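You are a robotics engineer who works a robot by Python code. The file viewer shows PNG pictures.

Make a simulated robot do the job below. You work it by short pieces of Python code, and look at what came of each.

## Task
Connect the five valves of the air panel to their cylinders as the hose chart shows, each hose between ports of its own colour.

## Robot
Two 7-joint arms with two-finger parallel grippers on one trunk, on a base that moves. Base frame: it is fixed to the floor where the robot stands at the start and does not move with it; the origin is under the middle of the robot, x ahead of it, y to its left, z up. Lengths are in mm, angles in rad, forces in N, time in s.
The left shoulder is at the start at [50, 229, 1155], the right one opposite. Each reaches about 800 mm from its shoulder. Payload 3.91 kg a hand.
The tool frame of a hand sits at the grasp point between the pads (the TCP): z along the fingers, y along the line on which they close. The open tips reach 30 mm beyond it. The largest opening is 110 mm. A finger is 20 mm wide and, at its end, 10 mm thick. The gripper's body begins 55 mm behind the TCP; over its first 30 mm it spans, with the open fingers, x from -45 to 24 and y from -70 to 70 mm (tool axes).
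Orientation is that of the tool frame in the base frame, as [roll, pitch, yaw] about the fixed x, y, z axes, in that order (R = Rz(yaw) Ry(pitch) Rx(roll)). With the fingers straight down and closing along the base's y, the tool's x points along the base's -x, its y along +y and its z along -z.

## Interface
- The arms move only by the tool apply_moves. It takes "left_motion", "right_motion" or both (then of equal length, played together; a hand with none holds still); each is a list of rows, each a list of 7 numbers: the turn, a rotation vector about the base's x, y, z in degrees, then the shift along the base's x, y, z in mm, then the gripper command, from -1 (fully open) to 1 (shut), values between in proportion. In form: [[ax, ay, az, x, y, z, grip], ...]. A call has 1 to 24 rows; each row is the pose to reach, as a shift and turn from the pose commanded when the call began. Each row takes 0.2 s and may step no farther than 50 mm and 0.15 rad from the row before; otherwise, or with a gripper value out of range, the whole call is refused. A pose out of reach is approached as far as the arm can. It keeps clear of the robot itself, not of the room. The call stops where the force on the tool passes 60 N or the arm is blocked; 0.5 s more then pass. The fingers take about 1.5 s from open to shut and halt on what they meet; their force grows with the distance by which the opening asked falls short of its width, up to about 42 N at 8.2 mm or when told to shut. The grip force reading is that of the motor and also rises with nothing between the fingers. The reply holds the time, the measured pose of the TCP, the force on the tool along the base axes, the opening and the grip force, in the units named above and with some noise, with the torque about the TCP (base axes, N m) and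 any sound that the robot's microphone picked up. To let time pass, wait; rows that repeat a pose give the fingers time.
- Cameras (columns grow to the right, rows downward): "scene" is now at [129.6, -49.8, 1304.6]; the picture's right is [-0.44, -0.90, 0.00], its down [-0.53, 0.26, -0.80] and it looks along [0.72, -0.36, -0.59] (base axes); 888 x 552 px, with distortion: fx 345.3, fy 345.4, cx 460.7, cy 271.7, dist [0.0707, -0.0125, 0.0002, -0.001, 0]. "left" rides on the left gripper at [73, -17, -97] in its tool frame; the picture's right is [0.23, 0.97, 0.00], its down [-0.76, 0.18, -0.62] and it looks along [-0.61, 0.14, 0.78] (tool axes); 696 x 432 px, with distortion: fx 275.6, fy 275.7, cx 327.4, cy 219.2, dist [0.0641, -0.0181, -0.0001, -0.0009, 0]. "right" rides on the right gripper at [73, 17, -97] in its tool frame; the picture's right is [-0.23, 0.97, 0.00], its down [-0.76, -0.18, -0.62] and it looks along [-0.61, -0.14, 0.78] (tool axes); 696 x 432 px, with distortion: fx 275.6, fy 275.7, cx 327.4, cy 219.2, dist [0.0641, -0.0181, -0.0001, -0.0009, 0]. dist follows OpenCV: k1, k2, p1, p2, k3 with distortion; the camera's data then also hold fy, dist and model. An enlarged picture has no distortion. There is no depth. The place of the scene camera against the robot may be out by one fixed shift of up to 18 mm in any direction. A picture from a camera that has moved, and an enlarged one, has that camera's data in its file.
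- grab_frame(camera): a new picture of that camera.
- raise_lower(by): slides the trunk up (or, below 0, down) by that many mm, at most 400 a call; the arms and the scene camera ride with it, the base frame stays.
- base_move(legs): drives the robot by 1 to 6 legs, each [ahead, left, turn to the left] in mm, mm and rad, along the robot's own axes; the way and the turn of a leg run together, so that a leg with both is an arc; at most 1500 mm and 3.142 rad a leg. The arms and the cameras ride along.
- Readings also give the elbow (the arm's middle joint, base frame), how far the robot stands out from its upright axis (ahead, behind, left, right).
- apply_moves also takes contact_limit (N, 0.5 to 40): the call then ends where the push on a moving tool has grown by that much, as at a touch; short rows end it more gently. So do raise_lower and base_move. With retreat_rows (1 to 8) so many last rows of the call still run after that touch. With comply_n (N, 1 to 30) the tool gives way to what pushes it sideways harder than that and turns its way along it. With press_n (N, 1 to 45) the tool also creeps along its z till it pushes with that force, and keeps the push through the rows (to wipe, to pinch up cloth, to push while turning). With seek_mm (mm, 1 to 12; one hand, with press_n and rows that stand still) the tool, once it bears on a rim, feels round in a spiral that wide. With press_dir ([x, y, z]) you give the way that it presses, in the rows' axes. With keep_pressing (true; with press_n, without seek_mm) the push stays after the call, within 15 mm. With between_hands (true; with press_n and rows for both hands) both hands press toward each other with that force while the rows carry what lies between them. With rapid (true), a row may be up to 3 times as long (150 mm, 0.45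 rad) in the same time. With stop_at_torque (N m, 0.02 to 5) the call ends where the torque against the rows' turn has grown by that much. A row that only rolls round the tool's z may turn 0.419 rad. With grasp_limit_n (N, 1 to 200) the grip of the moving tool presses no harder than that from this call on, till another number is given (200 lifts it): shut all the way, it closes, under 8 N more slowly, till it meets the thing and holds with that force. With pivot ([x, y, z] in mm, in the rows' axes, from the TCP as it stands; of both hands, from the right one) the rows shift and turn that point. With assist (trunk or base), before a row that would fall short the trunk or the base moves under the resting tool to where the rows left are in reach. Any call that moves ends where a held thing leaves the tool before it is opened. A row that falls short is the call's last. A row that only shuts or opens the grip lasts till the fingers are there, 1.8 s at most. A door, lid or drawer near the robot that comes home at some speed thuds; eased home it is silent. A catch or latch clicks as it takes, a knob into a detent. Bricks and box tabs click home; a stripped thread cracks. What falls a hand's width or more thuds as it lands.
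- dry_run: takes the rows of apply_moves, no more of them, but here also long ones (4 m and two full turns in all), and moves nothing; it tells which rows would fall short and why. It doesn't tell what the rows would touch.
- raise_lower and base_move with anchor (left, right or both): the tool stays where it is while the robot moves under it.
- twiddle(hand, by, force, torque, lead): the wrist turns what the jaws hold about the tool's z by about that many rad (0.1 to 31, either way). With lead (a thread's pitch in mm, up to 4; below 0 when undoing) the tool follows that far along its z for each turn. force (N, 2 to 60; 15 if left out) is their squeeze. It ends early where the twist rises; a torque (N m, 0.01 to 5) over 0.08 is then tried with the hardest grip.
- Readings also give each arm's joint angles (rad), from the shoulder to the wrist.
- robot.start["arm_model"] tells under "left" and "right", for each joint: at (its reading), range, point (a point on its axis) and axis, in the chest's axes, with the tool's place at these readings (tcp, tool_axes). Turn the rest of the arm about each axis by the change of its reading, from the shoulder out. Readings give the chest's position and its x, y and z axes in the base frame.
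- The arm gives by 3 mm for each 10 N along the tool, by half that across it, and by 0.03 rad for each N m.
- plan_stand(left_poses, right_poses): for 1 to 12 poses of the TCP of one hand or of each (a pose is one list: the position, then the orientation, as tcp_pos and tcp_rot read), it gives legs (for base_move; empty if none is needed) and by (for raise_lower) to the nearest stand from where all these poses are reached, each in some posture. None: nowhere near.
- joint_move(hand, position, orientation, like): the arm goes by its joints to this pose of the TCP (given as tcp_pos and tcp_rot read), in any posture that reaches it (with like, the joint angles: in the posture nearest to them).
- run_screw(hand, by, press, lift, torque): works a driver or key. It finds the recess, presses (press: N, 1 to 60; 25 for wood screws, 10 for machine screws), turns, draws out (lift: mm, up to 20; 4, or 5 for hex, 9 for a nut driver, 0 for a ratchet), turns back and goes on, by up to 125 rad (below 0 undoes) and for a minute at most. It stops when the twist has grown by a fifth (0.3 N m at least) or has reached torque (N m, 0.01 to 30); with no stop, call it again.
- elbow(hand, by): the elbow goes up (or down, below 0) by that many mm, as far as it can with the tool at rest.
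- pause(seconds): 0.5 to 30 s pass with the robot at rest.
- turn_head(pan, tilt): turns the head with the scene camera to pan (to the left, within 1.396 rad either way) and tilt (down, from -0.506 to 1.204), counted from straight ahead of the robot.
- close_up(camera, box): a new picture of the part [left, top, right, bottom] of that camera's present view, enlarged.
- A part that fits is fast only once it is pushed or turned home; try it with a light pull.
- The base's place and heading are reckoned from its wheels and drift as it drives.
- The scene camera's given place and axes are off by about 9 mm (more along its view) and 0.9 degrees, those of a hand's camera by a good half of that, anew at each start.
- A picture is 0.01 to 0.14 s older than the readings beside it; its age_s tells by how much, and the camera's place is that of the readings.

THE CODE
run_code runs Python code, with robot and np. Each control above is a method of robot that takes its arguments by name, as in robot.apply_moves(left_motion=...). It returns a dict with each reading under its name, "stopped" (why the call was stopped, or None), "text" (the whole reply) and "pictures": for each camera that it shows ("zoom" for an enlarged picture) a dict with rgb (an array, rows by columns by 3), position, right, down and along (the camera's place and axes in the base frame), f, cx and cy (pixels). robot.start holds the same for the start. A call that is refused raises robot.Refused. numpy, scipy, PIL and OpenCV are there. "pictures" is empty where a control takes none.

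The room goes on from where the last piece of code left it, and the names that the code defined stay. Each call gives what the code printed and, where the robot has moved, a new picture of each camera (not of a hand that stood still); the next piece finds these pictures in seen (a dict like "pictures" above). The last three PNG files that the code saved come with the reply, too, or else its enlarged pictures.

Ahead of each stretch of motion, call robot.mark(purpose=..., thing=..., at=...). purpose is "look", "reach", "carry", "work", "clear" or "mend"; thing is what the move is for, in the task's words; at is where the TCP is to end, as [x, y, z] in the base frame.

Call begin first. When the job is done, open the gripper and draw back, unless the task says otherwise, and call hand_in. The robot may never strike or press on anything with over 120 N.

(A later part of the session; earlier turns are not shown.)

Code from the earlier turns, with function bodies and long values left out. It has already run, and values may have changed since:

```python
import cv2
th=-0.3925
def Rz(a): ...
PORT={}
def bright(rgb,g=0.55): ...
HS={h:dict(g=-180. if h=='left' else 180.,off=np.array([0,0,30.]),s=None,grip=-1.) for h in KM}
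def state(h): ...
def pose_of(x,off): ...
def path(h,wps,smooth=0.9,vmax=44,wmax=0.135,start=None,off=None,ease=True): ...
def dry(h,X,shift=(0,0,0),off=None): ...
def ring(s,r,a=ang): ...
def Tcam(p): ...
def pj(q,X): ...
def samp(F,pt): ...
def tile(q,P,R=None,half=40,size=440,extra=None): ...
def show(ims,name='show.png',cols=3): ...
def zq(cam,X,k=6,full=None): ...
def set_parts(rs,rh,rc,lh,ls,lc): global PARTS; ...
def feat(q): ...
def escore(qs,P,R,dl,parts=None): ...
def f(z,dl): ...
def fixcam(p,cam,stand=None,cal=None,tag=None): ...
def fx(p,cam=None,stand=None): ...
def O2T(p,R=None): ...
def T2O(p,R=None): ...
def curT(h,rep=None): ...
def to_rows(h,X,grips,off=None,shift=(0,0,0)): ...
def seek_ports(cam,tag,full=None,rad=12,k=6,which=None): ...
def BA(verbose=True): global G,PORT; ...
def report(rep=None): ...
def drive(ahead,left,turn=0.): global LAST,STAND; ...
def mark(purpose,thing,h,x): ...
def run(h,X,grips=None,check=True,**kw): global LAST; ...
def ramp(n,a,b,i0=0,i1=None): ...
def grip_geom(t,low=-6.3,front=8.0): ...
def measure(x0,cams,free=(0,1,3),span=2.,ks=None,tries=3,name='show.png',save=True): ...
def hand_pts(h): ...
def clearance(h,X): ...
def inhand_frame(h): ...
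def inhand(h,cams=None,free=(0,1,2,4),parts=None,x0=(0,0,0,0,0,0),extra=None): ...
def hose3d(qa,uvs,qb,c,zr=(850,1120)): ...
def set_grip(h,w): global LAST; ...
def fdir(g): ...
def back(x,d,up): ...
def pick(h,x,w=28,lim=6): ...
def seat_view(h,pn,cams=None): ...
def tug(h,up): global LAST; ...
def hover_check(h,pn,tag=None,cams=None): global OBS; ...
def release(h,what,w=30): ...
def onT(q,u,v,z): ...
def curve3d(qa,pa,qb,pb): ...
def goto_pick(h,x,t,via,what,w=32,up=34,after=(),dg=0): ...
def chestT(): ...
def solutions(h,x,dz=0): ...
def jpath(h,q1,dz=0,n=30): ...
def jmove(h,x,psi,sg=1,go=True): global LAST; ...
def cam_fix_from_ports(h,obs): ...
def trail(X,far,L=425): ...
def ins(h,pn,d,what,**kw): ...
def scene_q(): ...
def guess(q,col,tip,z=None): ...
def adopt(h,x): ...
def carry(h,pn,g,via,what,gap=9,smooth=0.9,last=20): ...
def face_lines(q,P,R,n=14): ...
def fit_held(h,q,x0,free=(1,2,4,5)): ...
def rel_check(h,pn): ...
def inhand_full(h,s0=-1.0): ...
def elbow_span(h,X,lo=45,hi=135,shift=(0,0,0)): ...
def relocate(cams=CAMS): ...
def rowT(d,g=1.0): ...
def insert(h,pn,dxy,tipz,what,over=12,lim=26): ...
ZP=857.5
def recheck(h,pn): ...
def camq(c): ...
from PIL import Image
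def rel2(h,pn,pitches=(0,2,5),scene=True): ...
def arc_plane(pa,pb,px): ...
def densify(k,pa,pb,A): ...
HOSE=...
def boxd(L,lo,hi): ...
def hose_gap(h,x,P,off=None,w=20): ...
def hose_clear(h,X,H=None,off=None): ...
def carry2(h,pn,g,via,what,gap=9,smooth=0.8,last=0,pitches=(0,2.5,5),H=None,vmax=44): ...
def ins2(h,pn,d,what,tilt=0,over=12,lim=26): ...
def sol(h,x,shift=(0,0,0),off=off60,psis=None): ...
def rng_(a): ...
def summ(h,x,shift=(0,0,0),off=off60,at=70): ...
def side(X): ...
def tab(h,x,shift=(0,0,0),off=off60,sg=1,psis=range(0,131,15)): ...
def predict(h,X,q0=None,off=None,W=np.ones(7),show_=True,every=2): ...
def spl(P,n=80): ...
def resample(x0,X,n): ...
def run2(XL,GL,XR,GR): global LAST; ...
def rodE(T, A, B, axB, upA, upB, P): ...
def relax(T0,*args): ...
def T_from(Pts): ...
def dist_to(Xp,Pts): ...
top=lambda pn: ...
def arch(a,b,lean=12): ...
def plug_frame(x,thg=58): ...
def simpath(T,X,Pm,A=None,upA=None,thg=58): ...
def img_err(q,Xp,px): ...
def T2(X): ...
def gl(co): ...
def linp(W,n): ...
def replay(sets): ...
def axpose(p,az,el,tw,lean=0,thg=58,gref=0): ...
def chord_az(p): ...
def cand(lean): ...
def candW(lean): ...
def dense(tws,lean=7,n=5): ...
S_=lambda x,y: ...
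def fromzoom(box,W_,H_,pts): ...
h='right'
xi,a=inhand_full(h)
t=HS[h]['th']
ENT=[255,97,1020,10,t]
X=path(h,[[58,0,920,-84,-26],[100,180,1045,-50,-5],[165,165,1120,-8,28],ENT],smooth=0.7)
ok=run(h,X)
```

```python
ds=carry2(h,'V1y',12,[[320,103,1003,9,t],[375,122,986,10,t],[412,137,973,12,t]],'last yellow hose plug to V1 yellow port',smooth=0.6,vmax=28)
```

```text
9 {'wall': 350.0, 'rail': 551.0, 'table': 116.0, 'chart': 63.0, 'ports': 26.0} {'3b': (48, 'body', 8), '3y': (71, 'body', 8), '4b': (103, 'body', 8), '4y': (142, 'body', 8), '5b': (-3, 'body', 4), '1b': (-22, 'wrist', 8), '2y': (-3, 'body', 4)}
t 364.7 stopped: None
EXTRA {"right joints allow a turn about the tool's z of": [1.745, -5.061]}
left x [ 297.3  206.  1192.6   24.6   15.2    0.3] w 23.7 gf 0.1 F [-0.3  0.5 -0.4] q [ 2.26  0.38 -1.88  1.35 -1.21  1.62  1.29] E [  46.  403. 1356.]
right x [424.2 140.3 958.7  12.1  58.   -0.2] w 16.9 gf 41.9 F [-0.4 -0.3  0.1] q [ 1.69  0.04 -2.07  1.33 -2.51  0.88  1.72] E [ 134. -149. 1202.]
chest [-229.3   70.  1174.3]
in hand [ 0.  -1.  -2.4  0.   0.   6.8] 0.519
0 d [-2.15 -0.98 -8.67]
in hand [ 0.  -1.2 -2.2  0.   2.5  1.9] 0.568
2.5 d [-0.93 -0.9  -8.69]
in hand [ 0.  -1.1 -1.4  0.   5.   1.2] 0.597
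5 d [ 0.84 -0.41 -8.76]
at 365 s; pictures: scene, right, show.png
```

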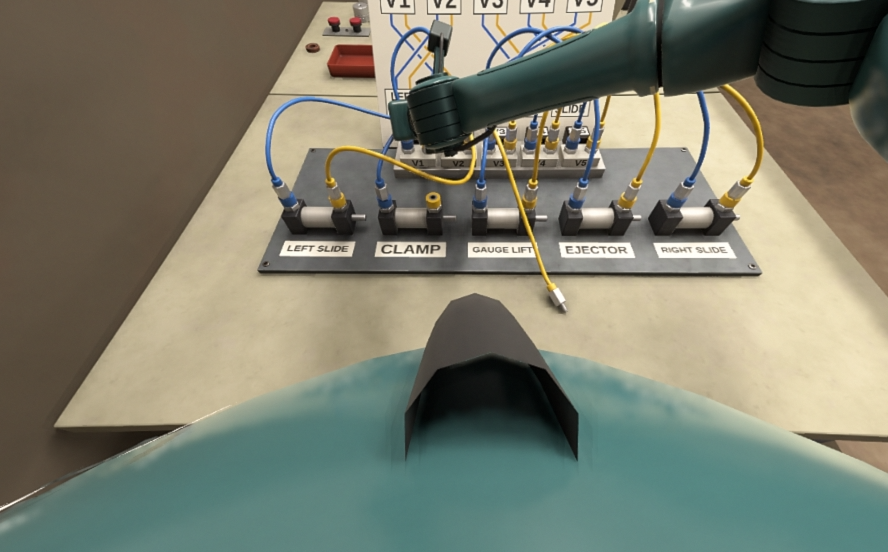

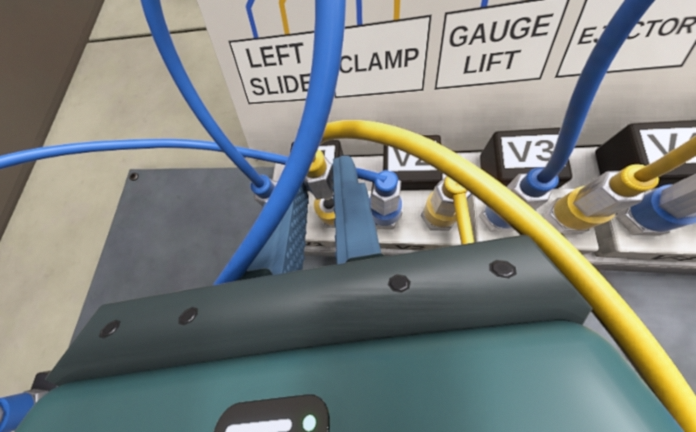

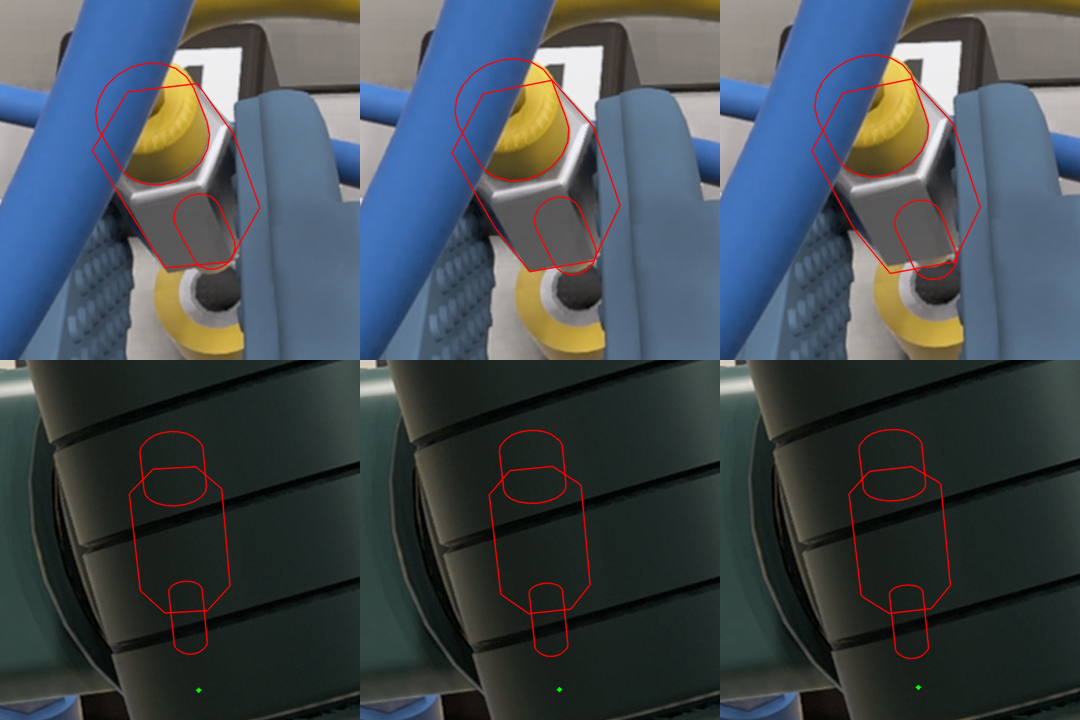

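```python
qq=zq(h,PORT['V1y'],4)
a_=np.linspace(0,2*np.pi,48);ringp=np.concatenate([PORT['V1y']+r_*np.c_[np.cos(a_),np.sin(a_),0*a_] for r_ in (4.2,6.9,11)])
Fq=feat(qq);best=[]
for du in np.arange(-3,3.1,0.2):
    for dv in np.arange(-3,3.1,0.2):
        sc=0
        for r_ in (4.2,6.9,11):
            aa=np.radians(np.linspace(85,215,30));dr=np.c_[np.cos(aa),np.sin(aa),0*aa];c_=PORT['V1y']+[du,dv,0]
            v1=samp(Fq,pj(qq,c_+(r_-0.5)*dr));v2=samp(Fq,pj(qq,c_+(r_+0.5)*dr));sc+=np.tanh(np.linalg.norm(v1-v2,axis=1)/0.35).mean()
        best.append((sc,du,dv))
sc,du,dv=max(best);print(round(sc,2),round(du,1),round(dv,1))
show([tile(qq,PORT['V1y'],None,size=500,half=22,extra=ringp),tile(qq,PORT['V1y'],None,size=500,half=22,extra=ringp+[du,dv,0])])
```

```text
2.38 -0.6 1.4
at 365 s; pictures: show.png
```

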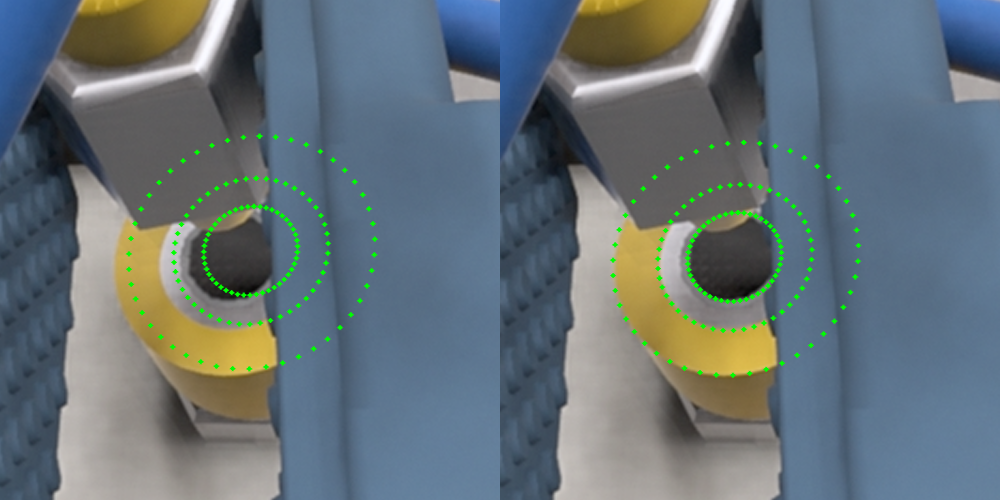

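```python
r=ins2(h,'V1y',np.array([-2.4,0.4,-8.7]),'last yellow hose plug into V1 yellow port');print(r);report()
q=scene_q();g=guess(q,(550,284),(565,311));print(np.round(g,1))
R3t,ims=measure(g,['scene'],free=(0,1,3,4),span=3.)
```

```text
depth 11.1 moved [ -2.8   0.6 -19.8  -0.2   1.5   0.2] F [ 1.8  2.6 15. ] heard None stopped None []
False
t 367.6 stopped: None
EXTRA {"right joints allow a turn about the tool's z of": [1.571, -5.236]}
left x [ 295.6  207.  1195.    24.5   15.3    0.1] w 23.7 gf 0.1 F [ 0.1  0.1 -0.2] q [ 2.27  0.38 -1.88  1.33 -1.21  1.64  1.29] E [  45.  402. 1351.]
right x [421.3 140.9 939.   11.9  59.5  -0. ] w 16.9 gf 42.0 F [ 1.8  2.6 15. ] q [ 1.66  0.03 -2.1   1.33 -2.59  0.89  1.79] E [ 135. -145. 1189.]
chest [-231.7   69.7 1168.1]
[ 144.7  -56.4  858.3 -162.2]
plug [ 150.01  -51.96  858.3  -162.71   15.91    0.  ] 0.241
at 368 s; pictures: scene, right, show.png
```

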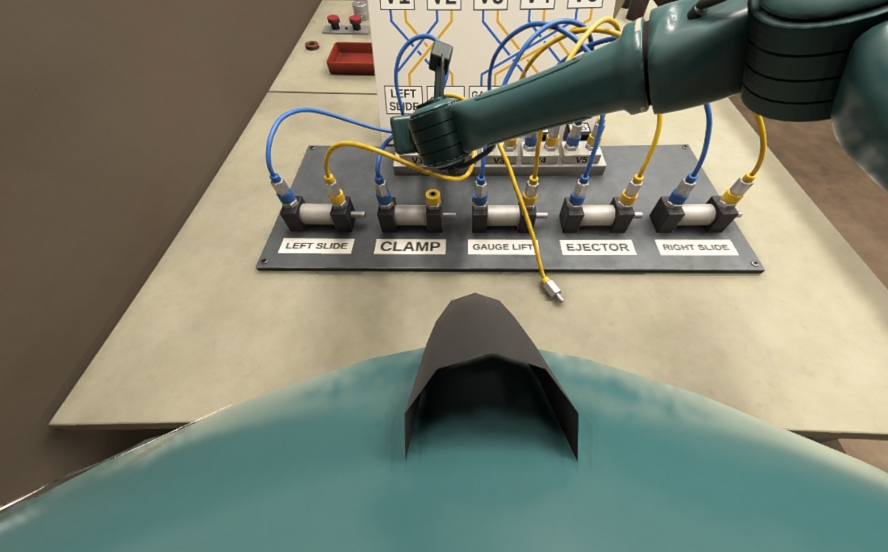

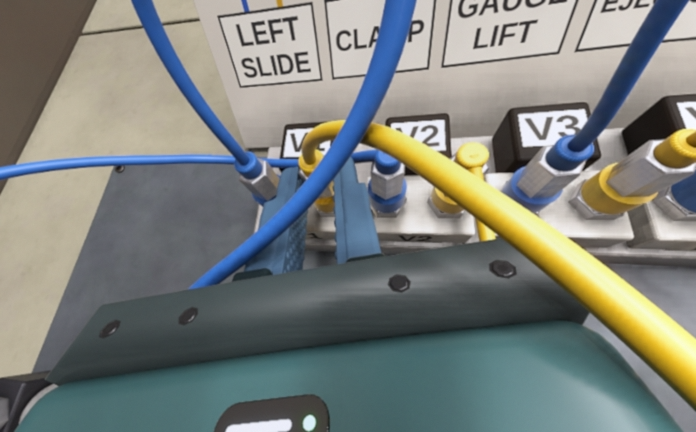

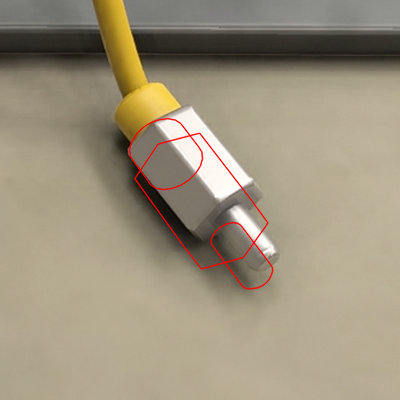

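```python
f_=fdir(12)
rows=[rowT(list(-0.25*k*f_[:2])+[-1.5*k]) for k in (1,2,3,4)]
z0=state(h)[2]
LAST=robot.apply_moves(right_motion=rows,contact_limit=14)
print('moved',round(state(h)[2]-z0,1),'F',(Rz(-th)@LAST['right_wrist_force']).round(1),'heard',LAST.get('heard'),LAST['stopped'])
p=robot.close_up(camera='right',box=[270,130,390,240])['pictures']['zoom'];Image.fromarray(p['rgb']).save('a.png')
```

```text
moved -4.6 F [ 4.   2.9 18.5] heard snap None
at 369 s; pictures: scene, right, a.png
```

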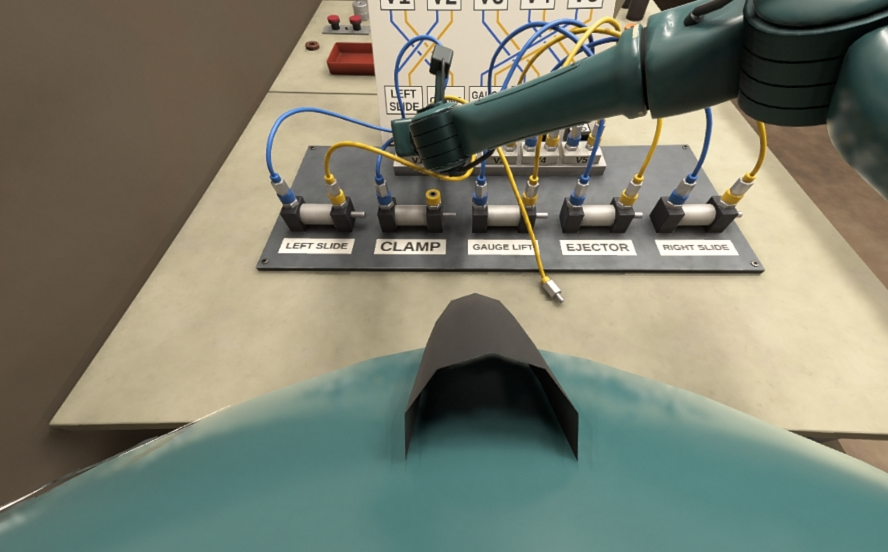

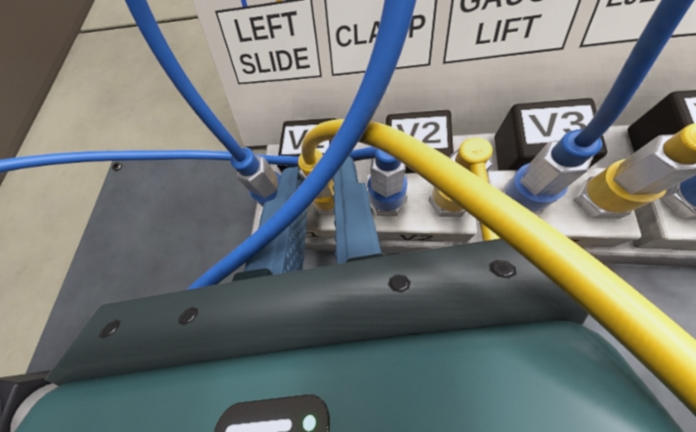

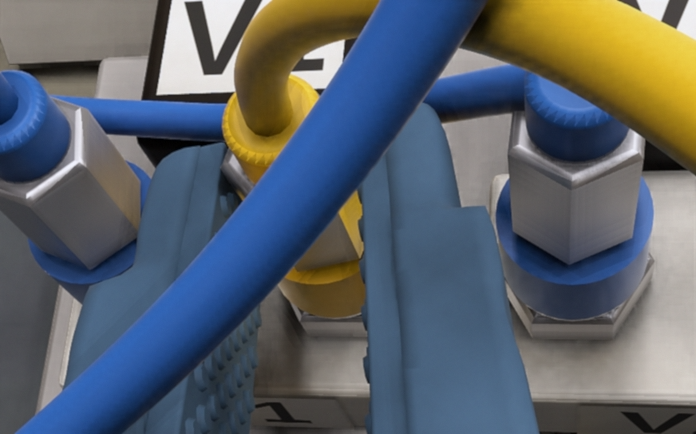

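```python
r=tug(h,state(h)[2]-(958.7-8.7-12.6-12-6)+3.5);print(r);report()
q=scene_q();g=guess(q,(545,279),(562,302));print(np.round(g,1))
R3t,ims=measure(g,['scene'],free=(0,1,3,4),span=3.)
```

```text
tug force [9.65, 2.0, -8.02] [8.9, 0.8, -8.1] rise -0.7 None
True
t 369.7 stopped: None
EXTRA {'left_mean force': [0.31, 0.09, 0.05], 'right_mean force': [9.65, 2.0, -8.02], "right joints allow a turn about the tool's z of": [1.745, -5.061]}
left x [ 300.5  207.  1192.    24.7   15.2    0.3] w 23.7 gf 0.0 F [-0.5  0.8  0.2] q [ 2.26  0.38 -1.88  1.33 -1.21  1.64  1.28] E [  44.  399. 1354.]
right x [422.9 141.9 933.7  12.2  57.9   0.2] w 16.9 gf 41.6 F [ 7.9  4.1 -8.1] q [ 1.66  0.03 -2.09  1.33 -2.56  0.88  1.76] E [ 133. -147. 1188.]
chest [-228.    70.4 1168.4]
[ 157.   -51.6  858.3 -154.4]
plug [ 159.26  -49.79  858.3  -148.5    -4.09    0.  ] 0.47
at 370 s; pictures: scene, show.png
```

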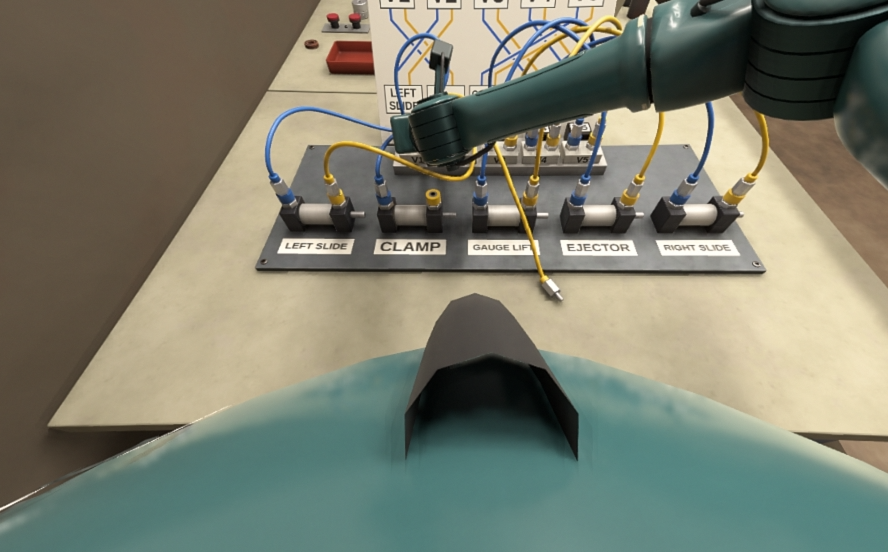

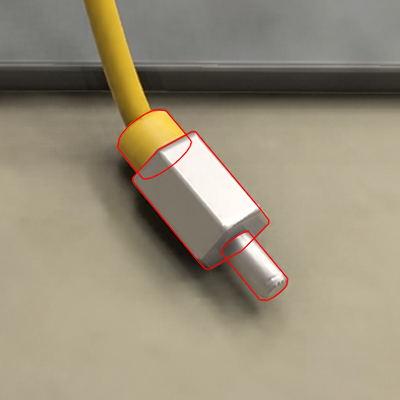

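```python
sR=state(h)
viaR=[back(sR,34,28),[350,115,1000,10,58],[250,100,1025,10,56],[205,40,1120,15,32],[170,-300,1130,8,8]]
XR=path(h,viaR,smooth=0.7,vmax=38);o=predict(h,XR,every=4);tt=dry(h,XR);print(len(XR),clearance(h,XR),tt)
if 'every row' in tt:
    release(h,'last yellow hose plug in V1 yellow port',24)
    XR=path(h,viaR,smooth=0.7,vmax=38);mark('clear','last yellow hose plug in V1 yellow port',h,XR[-1])
    ok=run(h,XR,check=False);report()
    show([cv2.resize(a,(450,450)) for a in seat_view(h,'V1y',['scene','left'])])
```

```text
[356 120 990  11  58] [ 1.82  0.15 -2.05  1.71 -2.51  1.1   1.84] [ 128. -183. 1236.] 117.5 0.35
[ 235   80 1057   12   48] [ 2.05  0.34 -1.87  2.15 -2.13  1.29  1.78] [  95. -239. 1300.] 116.00000000000001 0.36
[ 197  -36 1122   13   27] [ 2.19  0.74 -1.71  2.13 -1.46  1.38  1.18] [  26. -350. 1307.] 105.00000000000001 0.38
[ 182 -187 1127   10   16] [ 2.22  1.14 -1.73  2.08 -1.32  1.62  0.78] [ -52. -430. 1255.] 89.5 0.39
[ 170 -300 1130    8    8] [ 2.31  1.31 -1.83  1.89 -1.31  1.82  0.46] [ -95. -452. 1230.] 81.5 0.18
19 {'wall': 352.0, 'rail': 208.0, 'table': 102.0, 'chart': 77.0, 'ports': 11.0} every row is in reach
t 375.4 stopped: None
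EXTRA {"right joints allow a turn about the tool's z of": [2.443, -3.491]}
left x [ 298.1  206.8 1193.8   24.8   15.2    0.3] w 23.7 gf 0.0 F [ 0.6 -1.  -0.9] q [ 2.27  0.38 -1.88  1.33 -1.21  1.64  1.28] E [  47.  400. 1351.]
right x [ 165.  -301.7 1134.6    7.9    7.9   -0.4] w 24.0 gf 0.0 F [-0.4 -0.4  0.2] q [ 2.27  1.31 -1.76  1.88 -1.32  1.85  0.47] E [ -95. -451. 1226.]
chest [-229.7   69.6 1168.3]
at 375 s; pictures: scene, right, show.png
```

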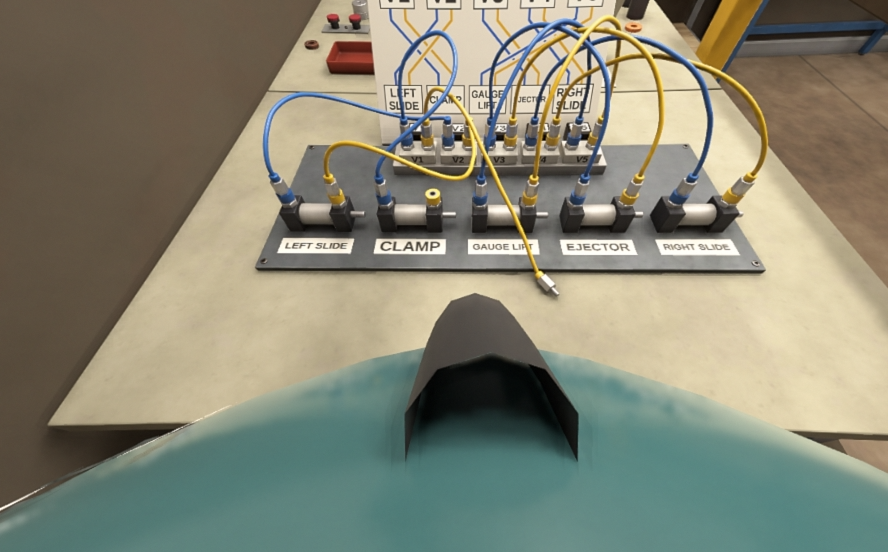

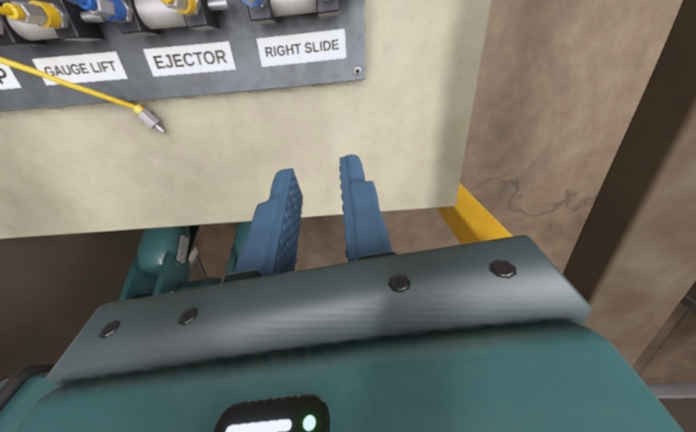

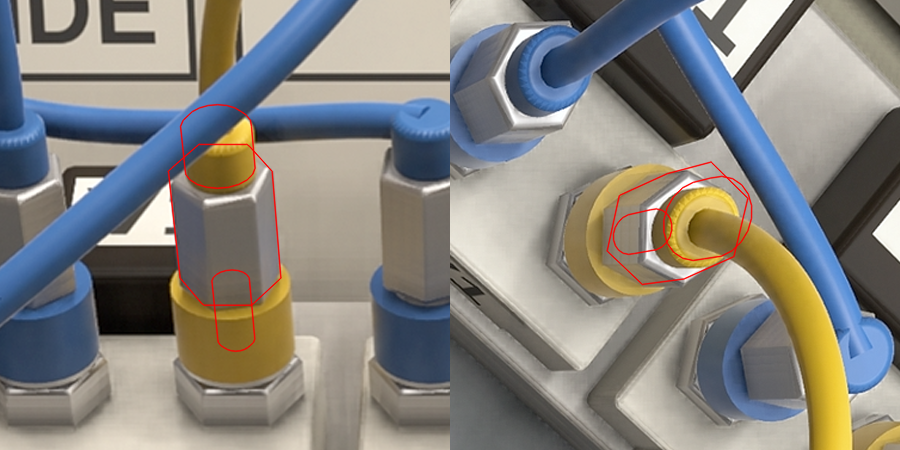

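```python
q=scene_q();g=guess(q,(537,272),(558,295));print(np.round(g,1))
R3t,ims=measure(g,['scene','right'],free=(0,1,2,3,4),span=3.,save=False)
x_,_=measure(R3t,['scene'],free=(0,1,3,4),span=2.,save=False)
qs=scene_q();print('panel edge',[onT(qs,*p,849).round(1).tolist() for p in [(480,270.5),(560,271)]])
pa=robot.close_up(camera='left',box=[250,20,520,260])['pictures']['zoom'];qa=Tcam(fixcam(pa,'left'));Image.fromarray(pa['rgb']).save('a.png')
pb=robot.close_up(camera='scene',box=[300,20,600,305])['pictures']['zoom'];qb=Tcam(fixcam(pb,'scene'));Image.fromarray(pb['rgb']).save('b.png')
show(ims)
```

```text
[ 167.8  -44.6  858.3 -148. ]
plug [ 167.89  -41.51  861.33 -147.74   -1.95    0.  ] 0.435
plug [ 165.13  -43.1   861.33 -136.66  -17.71    0.  ] 0.528
panel edge [[194.8, 50.9, 849.0], [194.8, -70.4, 849.0]]
at 375 s; pictures: a.png, b.png, show.png
```

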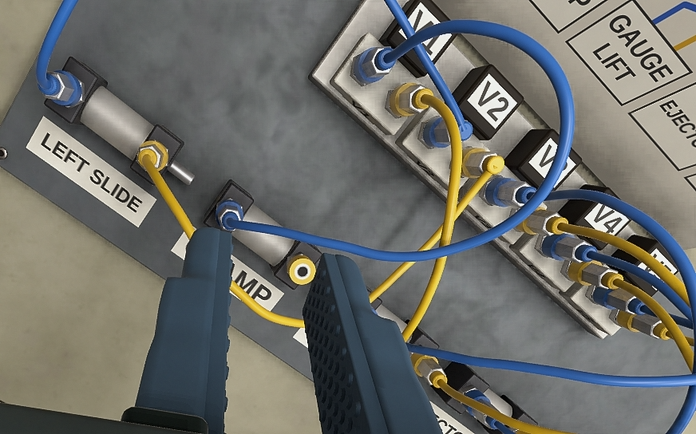

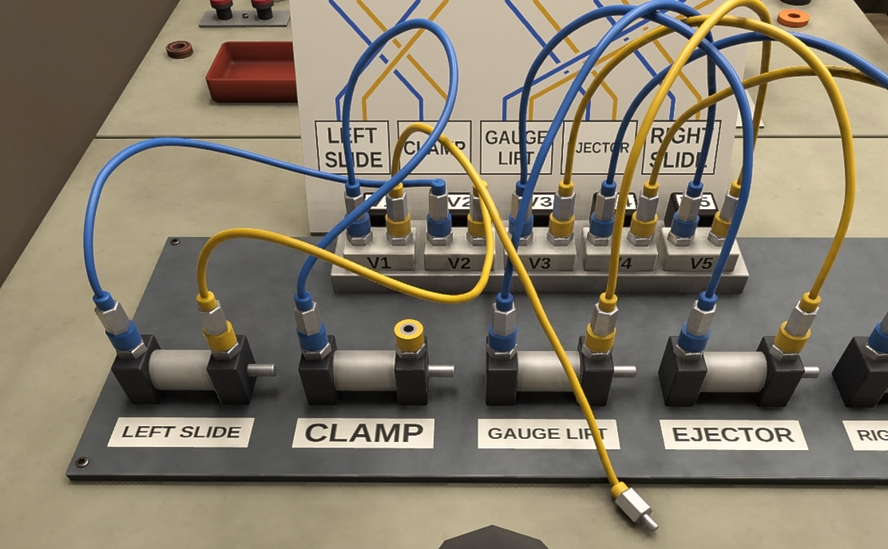

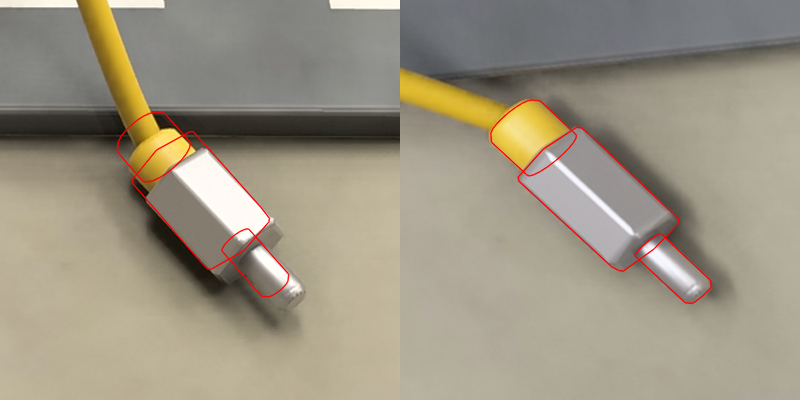

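```python
curve3d(qa,[(445,112),(455,150),(452,210),(440,265),(418,315)],qb,[(397,180),(402,142),(420,128),(445,140),(470,172),(500,230),(540,320),(580,405),(612,478)]);print()
curve3d(qa,[(270,232),(330,246),(400,255),(470,243),(530,205),(563,140),(555,75),(500,30)],qb,[(303,290),(312,258),(350,215),(395,178),(435,130),(454,70),(440,32),(415,23),(380,38),(353,85),(348,150)]);print()
curve3d(qa,[(180,215),(240,292),(275,317),(300,322),(385,287),(430,243)],qb,[(205,290),(206,252),(235,234),(290,243),(350,270),(410,291),(455,297),(482,280),(490,240),(485,195)])
hL='left';R3p=np.array([168,-44,ZP,-147.5])
def caz(p): c=top('V1y')[:2]-np.array(p[:2]);return np.degrees(np.arctan2(c[1],c[0]))
def last_path(t_,g_,gp):
    K=np.array([[*gp[:3],0,0,gp[3]],[163,-40,925,30,-5,40],[185,30,1010,60,-40,27],[235,100,1050,80,g_-13,13],[283,122,1030,90,g_-7,7]],float)
    return [axpose(k[:3],k[5],k[3],k[4],0,thg=t_) for k in linp(K,4)]+[np.array([280,123,959,g_,t_,0])]
for t_ in (66,70):
    off_,_=grip_geom(t_);gp=np.array([*R3p[:3],46,t_-90,0])
    X0=path(hL,[[205,70,1130,40,0],[160,-35,1000,46,t_-88],back(gp,-3,36)],off=off_)
    print(t_,len(X0),{k:v for k,v in hose_clear(hL,list(X0)+[gp],off=off_).items() if v[0]<40})
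    for g_ in (-38,-45,-52):
        X=path(hL,last_path(t_,g_,gp),start=gp,off=off_,smooth=0.4)
        o=predict(hL,list(X0)+[gp]+list(X)+[X[-1]-[0,0,40,0,0,0]],off=off_,show_=False);Q=np.array([a[1] for a in o])
        print('  ',g_,len(X),'qmin',Q.min(0).round(2),'qmax',Q.max(0).round(2),'end',Q[-1].round(2),'Ev',max(a[2][1] for a in o).round(),{k:v for k,v in hose_clear(hL,list(X)+[X[-1]-[0,0,24,0,0,0]],off=off_).items() if v[0]<30})
```

```text
(445, 112) [[415.0, 134.0, 989.0]]
(455, 150) [[398.0, 122.0, 1014.0]]
(452, 210) [[370.0, 106.0, 1030.0], [433.0, -54.0, 670.0]]
(440, 265) [[342.0, 89.0, 1032.0], [349.0, 50.0, 955.0]]
(418, 315) [[312.0, 81.0, 1039.0], [311.0, 63.0, 1007.0]]

(270, 232) [[293.0, 177.0, 992.0]]
(330, 246) [[310.0, 145.0, 1013.0]]
(400, 255) [[332.0, 113.0, 1031.0], [329.0, 139.0, 1095.0]]
(470, 243) [[360.0, 93.0, 1050.0], [352.0, 120.0, 1102.0]]
(530, 205) [[391.0, 88.0, 1062.0], [383.0, 104.0, 1091.0]]
(563, 140) [[430.0, 89.0, 1043.0], [416.0, 108.0, 1079.0]]
(555, 75) [[467.0, 98.0, 997.0], [435.0, 128.0, 1070.0]]
(500, 30) [[484.0, 127.0, 946.0], [441.0, 156.0, 1047.0]]

(180, 215) [[270.0, 231.0, 1014.0]]
(240, 292) [[253.0, 173.0, 1012.0]]
(275, 317) [[250.0, 139.0, 995.0]]
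(300, 322) [[255.0, 118.0, 982.0]]
(385, 287) [[311.0, 68.0, 945.0]]
(430, 243) [[358.0, 61.0, 939.0]]
66 12 {'5b': (5, 'cam', 12), '2y': (11, 'cam', 11)}
   -38 20 qmin [ 0.66 -0.19 -2.37  1.29 -2.84  0.58  0.7 ] qmax [ 2.33  0.87 -1.06  2.31 -0.88  1.64  2.48] end [ 0.66  0.76 -1.06  2.06 -2.84  0.67  0.7 ] Ev 525.0 {'5b': (8, 'cam', 0), '1b': (7, 'fing', 17), '2y': (-3, 'body', 19)}
   -45 21 qmin [ 1.   -0.19 -2.37  1.29 -2.84  0.42  0.9 ] qmax [ 2.32  0.89 -1.44  2.3  -0.88  1.64  2.48] end [ 1.    0.86 -1.44  2.01 -2.83  0.45  0.9 ] Ev 531.0 {'5b': (8, 'cam', 0), '1b': (6, 'fing', 18), '2y': (-3, 'body', 18)}
   -52 21 qmin [ 1.25 -0.2  -2.37  1.29 -2.84  0.22  0.99] qmax [ 2.33  0.89 -1.71  2.3  -0.88  1.64  2.49] end [ 1.25  0.88 -1.71  1.95 -2.83  0.24  0.99] Ev 531.0 {'5b': (8, 'cam', 0), '1b': (4, 'fing', 18), '2y': (-3, 'body', 18)}
70 12 {'5b': (9, 'cam', 12), '2y': (16, 'cam', 12)}
   -38 20 qmin [ 0.47 -0.22 -2.35  1.31 -2.84  0.62  0.53] qmax [ 2.33  0.86 -0.87  2.34 -0.92  1.65  2.59] end [ 0.47  0.68 -0.87  2.05 -2.84  0.62  0.53] Ev 525.0 {'5b': (13, 'cam', 0), '1b': (7, 'fing', 17), '2y': (-3, 'fing', 17)}
   -45 21 qmin [ 0.79 -0.23 -2.34  1.31 -2.84  0.41  0.76] qmax [ 2.32  0.92 -1.23  2.33 -0.92  1.65  2.59] end [ 0.79  0.84 -1.23  2.   -2.83  0.41  0.76] Ev 536.0 {'5b': (13, 'cam', 0), '1b': (6, 'fing', 18), '2y': (-3, 'body', 20)}
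   -52 21 qmin [ 1.07 -0.23 -2.35  1.31 -2.84  0.21  0.87] qmax [ 2.33  0.92 -1.53  2.33 -0.92  1.65  2.6 ] end [ 1.07  0.89 -1.53  1.93 -2.83  0.21  0.87] Ev 538.0 {'5b': (14, 'cam', 0), '1b': (4, 'fing', 18), '2y': (-3, 'body', 18)}
at 375 s; pictures: none, as the robot has not moved
```

```python
HOSE['1b']=spl([PORT['CLb']+[0,0,10],top('CLb'),(293,177,992),(310,145,1013),(332,113,1031),(360,93,1050),(391,88,1062),(416,108,1079),(435,128,1070),(441,156,1047),(432,175,995),top('V1b'),PORT['V1b']+[0,0,10]])
HOSE['5y']=spl([PORT['GLy']+[0,0,10],top('GLy'),(281,-25,1000),(288,-35,1060),(310,-55,1110),(345,-80,1130)])
OWN=spl([top('V1y'),(415,134,989),(398,122,1014),(370,106,1030),(342,89,1032),(311,70,1015),(278,50,990),(240,16,940),(210,-12,895),(185,-33,860)])
h='right'
def last_path(t_,g_,gp):
    K=np.array([[*gp[:3],0,0,gp[3]],[160,-45,925,30,3,38],[185,30,1010,60,20,27],[235,100,1050,80,g_-13,13],[283,122,1030,90,g_-7,7]],float)
    return [axpose(k[:3],k[5],k[3],k[4],0,thg=t_) for k in linp(K,4)]+[np.array([280,123,959,g_,t_,0])]
for t_ in (68,72,76):
    off_,_=grip_geom(t_);gp=np.array([*R3p[:3],38,t_-90,0])
    X0=path(h,[[150,-70,1010,34,t_-85],back(gp,-3,36)],off=off_)
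    p_,R_=pose_of(gp,off_);print(t_,len(X0),'housing',(p_+R_@[83,20,-110]).round(),{k:v for k,v in hose_clear(h,list(X0)+[gp],{**HOSE,'own':OWN},off_).items() if v[0]<40})
    for g_ in (45,52,60):
        X=path(h,last_path(t_,g_,gp),start=gp,off=off_,smooth=0.4)
        o=predict(h,list(X0)+[gp]+list(X)+[X[-1]-[0,0,40,0,0,0]],off=off_,show_=False);Q=np.array([a[1] for a in o])
        print('  ',g_,len(X),'qmin',Q.min(0).round(2),'qmax',Q.max(0).round(2),'end',Q[-1].round(2),'E',o[-1][2].round(),{k:v for k,v in hose_clear(h,list(X)[3:]+[X[-1]-[0,0,24,0,0,0]],off=off_).items() if v[0]<30})
```

```text
68 11 housing [283.  21. 954.] {'3b': (30, 'body', 8), '5b': (-3, 'cam', 10), '2y': (25, 'cam', 11), '5y': (7, 'cam', 7), 'own': (-5, 'cam', 10)}
   45 16 qmin [ 0.59  0.36 -1.97  1.59 -2.84  0.73  0.48] qmax [ 2.24  1.28 -0.99  2.27 -1.16  1.84  1.18] end [ 0.59  0.45 -0.99  1.93 -2.84  0.73  0.48] E [  -6. -275.  937.] {'5b': (13, 'body', 10), '1b': (25, 'fing', 10), '2y': (-3, 'fing', 11), '5y': (23, 'cam', 0)}
   52 16 qmin [ 0.98  0.36 -1.97  1.59 -2.84  0.49  0.49] qmax [ 2.24  1.28 -1.42  2.26 -1.16  1.84  1.01] end [ 0.98  0.61 -1.42  1.88 -2.84  0.49  0.83] E [  49. -316. 1024.] {'5b': (6, 'body', 10), '1b': (22, 'fing', 10), '2y': (-3, 'fing', 11), '5y': (16, 'body', 11)}
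   60 16 qmin [ 1.14  0.36 -1.97  1.59 -2.62  0.28  0.49] qmax [ 2.24  1.28 -1.57  2.26 -1.16  1.84  0.83] end [ 1.14  0.63 -1.57  1.82 -2.62  0.28  0.7 ] E [  63. -323. 1059.] {'5b': (-1, 'body', 10), '1b': (19, 'fing', 10), '2y': (-3, 'fing', 11), '5y': (2, 'body', 13)}
72 11 housing [278.  16. 962.] {'3b': (32, 'body', 8), '5b': (1, 'cam', 10), '2y': (32, 'cam', 11), '5y': (7, 'cam', 8), 'own': (-8, 'cam', 11)}
   45 16 qmin [ 0.45  0.38 -1.97  1.66 -2.84  0.66  0.32] qmax [ 2.24  1.28 -0.86  2.3  -1.19  1.83  1.22] end [ 0.45  0.38 -0.86  1.91 -2.84  0.66  0.32] E [ -35. -258.  910.] {'5b': (16, 'body', 10), '1b': (24, 'fing', 10), '2y': (-3, 'fing', 11), '5y': (29, 'body', 11)}
   52 16 qmin [ 0.81  0.4  -1.97  1.66 -2.84  0.45  0.49] qmax [ 2.24  1.28 -1.25  2.3  -1.19  1.83  1.06] end [ 0.81  0.58 -1.25  1.87 -2.84  0.45  0.67] E [  25. -311.  987.] {'5b': (9, 'body', 10), '1b': (22, 'fing', 10), '2y': (-3, 'fing', 11), '5y': (16, 'body', 11)}
   60 16 qmin [ 1.03  0.4  -1.97  1.66 -2.68  0.23  0.49] qmax [ 2.24  1.28 -1.48  2.3  -1.19  1.83  0.9 ] end [ 1.03  0.64 -1.48  1.8  -2.68  0.23  0.67] E [  51. -324. 1036.] {'5b': (2, 'body', 10), '1b': (19, 'fing', 10), '2y': (-3, 'fing', 11), '5y': (3, 'body', 11)}
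76 11 housing [272.  12. 969.] {'3b': (34, 'body', 9), '5b': (8, 'cam', 10), '5y': (5, 'cam', 11), 'own': (-7, 'cam', 11)}
   45 16 qmin [ 0.38  0.35 -1.98  1.72 -2.84  0.57  0.23] qmax [ 2.24  1.29 -0.8   2.34 -1.21  1.83  1.27] end [ 0.38  0.35 -0.8   1.9  -2.84  0.57  0.23] E [ -54. -249.  898.] {'5b': (18, 'body', 10), '1b': (24, 'fing', 10), '2y': (-3, 'fing', 11), '5y': (29, 'body', 10)}
   52 16 qmin [ 0.67  0.44 -1.98  1.72 -2.84  0.39  0.49] qmax [ 2.24  1.29 -1.12  2.34 -1.21  1.83  1.14] end [ 0.67  0.55 -1.12  1.85 -2.83  0.39  0.54] E [   3. -304.  960.] {'5b': (12, 'body', 10), '1b': (22, 'fing', 10), '2y': (-3, 'fing', 11), '5y': (16, 'body', 10)}
   60 16 qmin [ 0.95  0.44 -1.98  1.72 -2.78  0.17  0.49] qmax [ 2.24  1.29 -1.42  2.33 -1.21  1.83  0.97] end [ 0.95  0.63 -1.42  1.78 -2.78  0.17  0.7 ] E [  40. -323. 1018.] {'5b': (5, 'body', 10), '1b': (18, 'fing', 10), '2y': (-3, 'fing', 11), '5y': (4, 'body', 11)}
at 375 s; pictures: none, as the robot has not moved
```

```python
def last_path(t_,g_,gp):
    K=np.array([[*gp[:3],0,0,gp[3]],[160,-45,925,30,0,40],[190,30,1010,58,0.5*(g_-13)-8,27],[240,100,1050,80,g_-13,13],[283,122,1030,90,g_-7,7]],float)
    return [axpose(k[:3],k[5],k[3],k[4],0,thg=t_) for k in linp(K,4)]+[np.array([280,123,959,g_,t_,0])]
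for t_ in (64,68):
    off_,_=grip_geom(t_);gp=np.array([*R3p[:3],48,t_-90,0])
    X0=path(hL,[[205,70,1130,40,0],[160,-35,1000,46,t_-88],back(gp,-3,36)],off=off_)
    p_,R_=pose_of(gp,off_);print(t_,len(X0),'housing',(p_+R_@[83,-20,-110]).round(),{k:v for k,v in hose_clear(hL,list(X0)+[gp],{**HOSE,'own':OWN},off_).items() if v[0]<40})
    for g_ in (-10,0,10,20,30):
        X=path(hL,last_path(t_,g_,gp),start=gp,off=off_,smooth=0.4)
        o=predict(hL,list(X0)+[gp]+list(X)+[X[-1]-[0,0,40,0,0,0]],off=off_,show_=False);Q=np.array([a[1] for a in o])
        print('  ',g_,len(X),'qmin',Q.min(0).round(2),'qmax',Q.max(0).round(2),'end',Q[-1].round(2),'Ev',max(a[2][1] for a in o).round(),'E',o[-1][2].round())
        print('      ',dry(hL,list(X0[(len(X0)-1)%3::3])+[gp]+list(X)+[X[-1]-[0,0,40,0,0,0]],off=off_)[:140])
```

```text
64 12 housing [245.  71. 945.] {'5b': (2, 'wrist', 12), '2y': (7, 'cam', 11), '5y': (11, 'body', 11), 'own': (2, 'fing', 12)}
   -10 18 qmin [ 1.6  -0.23 -2.54  1.3  -2.82 -1.24 -0.62] qmax [ 2.45  0.35 -1.83  2.24  0.24  1.64  2.53] end [ 1.95  0.09 -2.54  2.09  0.24 -1.24 -0.62] Ev 392.0 E [ 111.  321. 1267.]
       left hand would fall short: row 24 (row 24: joint 3, 5 at its end (1 is at the shoulder); short by 11.0 mm and 0.0 rad; another posture of t
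   0 17 qmin [ 1.6  -0.23 -2.54  1.3  -2.65  0.98  1.35] qmax [ 2.47  0.35 -1.83  2.17 -0.85  1.64  2.66] end [ 1.99 -0.07 -2.54  2.04 -2.65  1.31  2.63] Ev 392.0 E [ 107.  271. 1277.]
       every row is in reach
   10 16 qmin [ 1.6  -0.23 -2.54  1.3  -2.39  0.99  1.35] qmax [ 2.46  0.35 -1.83  2.08 -0.85  1.64  2.71] end [ 2.02 -0.22 -2.54  1.95 -2.39  1.32  2.71] Ev 392.0 E [  96.  226. 1284.]
       every row is in reach
   20 16 qmin [ 1.6  -0.38 -2.54  1.3  -2.14  0.99  1.35] qmax [ 2.49  0.35 -1.83  1.97 -0.85  1.64  2.72] end [ 2.04 -0.33 -2.54  1.85 -2.14  1.32  2.72] Ev 392.0 E [  85.  193. 1284.]
       every row is in reach
   30 16 qmin [ 1.6  -0.38 -2.52  1.3  -1.94  0.99  1.35] qmax [ 2.48  0.35 -1.83  1.84 -0.85  1.64  2.68] end [ 2.01 -0.38 -2.52  1.72 -1.94  1.37  2.68] Ev 392.0 E [  82.  177. 1274.]
       every row is in reach
68 12 housing [241.  66. 954.] {'5b': (10, 'cam', 12), '2y': (14, 'cam', 12), '5y': (14, 'body2', 12), 'own': (2, 'fing', 12)}
   -10 18 qmin [ 1.62 -0.26 -2.56  1.32 -2.86 -1.34 -0.62] qmax [ 2.44  0.36 -1.83  2.27  0.25  1.64  2.59] end [ 1.89  0.1  -2.54  2.08  0.16 -1.34 -0.62] Ev 392.0 E [ 116.  324. 1251.]
       left hand would fall short: row 24 (row 24: joint 3, 5 at its end (1 is at the shoulder); short by 40.0 mm and 0.017 rad; another posture of
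   0 17 qmin [ 1.62 -0.26 -2.54  1.32 -2.71  0.99  1.35] qmax [ 2.47  0.36 -1.83  2.19 -0.91  1.64  2.68] end [ 1.93 -0.06 -2.54  2.03 -2.71  1.41  2.64] Ev 392.0 E [ 112.  272. 1262.]
       every row is in reach
   10 16 qmin [ 1.62 -0.26 -2.54  1.32 -2.45  0.99  1.35] qmax [ 2.45  0.36 -1.83  2.1  -0.91  1.64  2.75] end [ 1.96 -0.21 -2.54  1.94 -2.45  1.43  2.71] Ev 392.0 E [ 102.  228. 1268.]
       every row is in reach
   20 16 qmin [ 1.62 -0.38 -2.54  1.32 -2.19  0.99  1.35] qmax [ 2.5   0.36 -1.83  1.98 -0.91  1.64  2.75] end [ 1.99 -0.33 -2.54  1.83 -2.19  1.42  2.74] Ev 392.0 E [  90.  192. 1270.]
       every row is in reach
   30 16 qmin [ 1.62 -0.38 -2.52  1.32 -2.    0.99  1.35] qmax [ 2.48  0.36 -1.83  1.85 -0.91  1.64  2.7 ] end [ 1.96 -0.38 -2.52  1.7  -2.    1.47  2.7 ] Ev 392.0 E [  88.  177. 1260.]
       every row is in reach
at 375 s; pictures: scene
```

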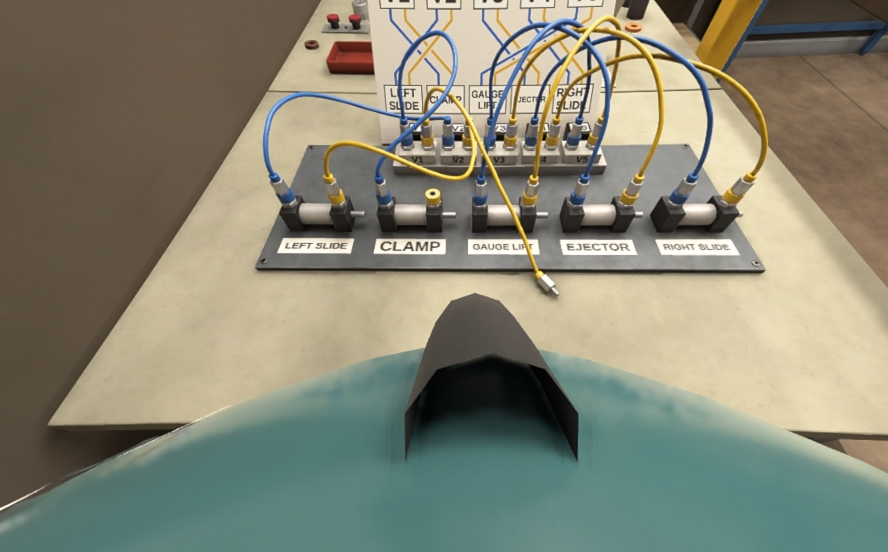

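```python
import inspect
print(R3p, PORT['CLy'], PORT['CLb'])
qs=camq('scene');ql=camq('left')
Image.fromarray(bright(qs['rgb'],0.8)).resize((1332,828)).save('a.png')
Image.fromarray(bright(ql['rgb'],0.8)).resize((1044,648)).save('b.png')
x,ims=measure(R3p,['scene'],free=(0,1,3),name='c.png')
```

```text
[ 168.   -44.   857.5 -147.5] [280.15 123.01 926.49] [280.29 196.98 926.49]
plug [ 166.68  -44.76  857.5  -147.38    0.      0.  ] 0.458
at 375 s; pictures: a.png, b.png, c.png
```

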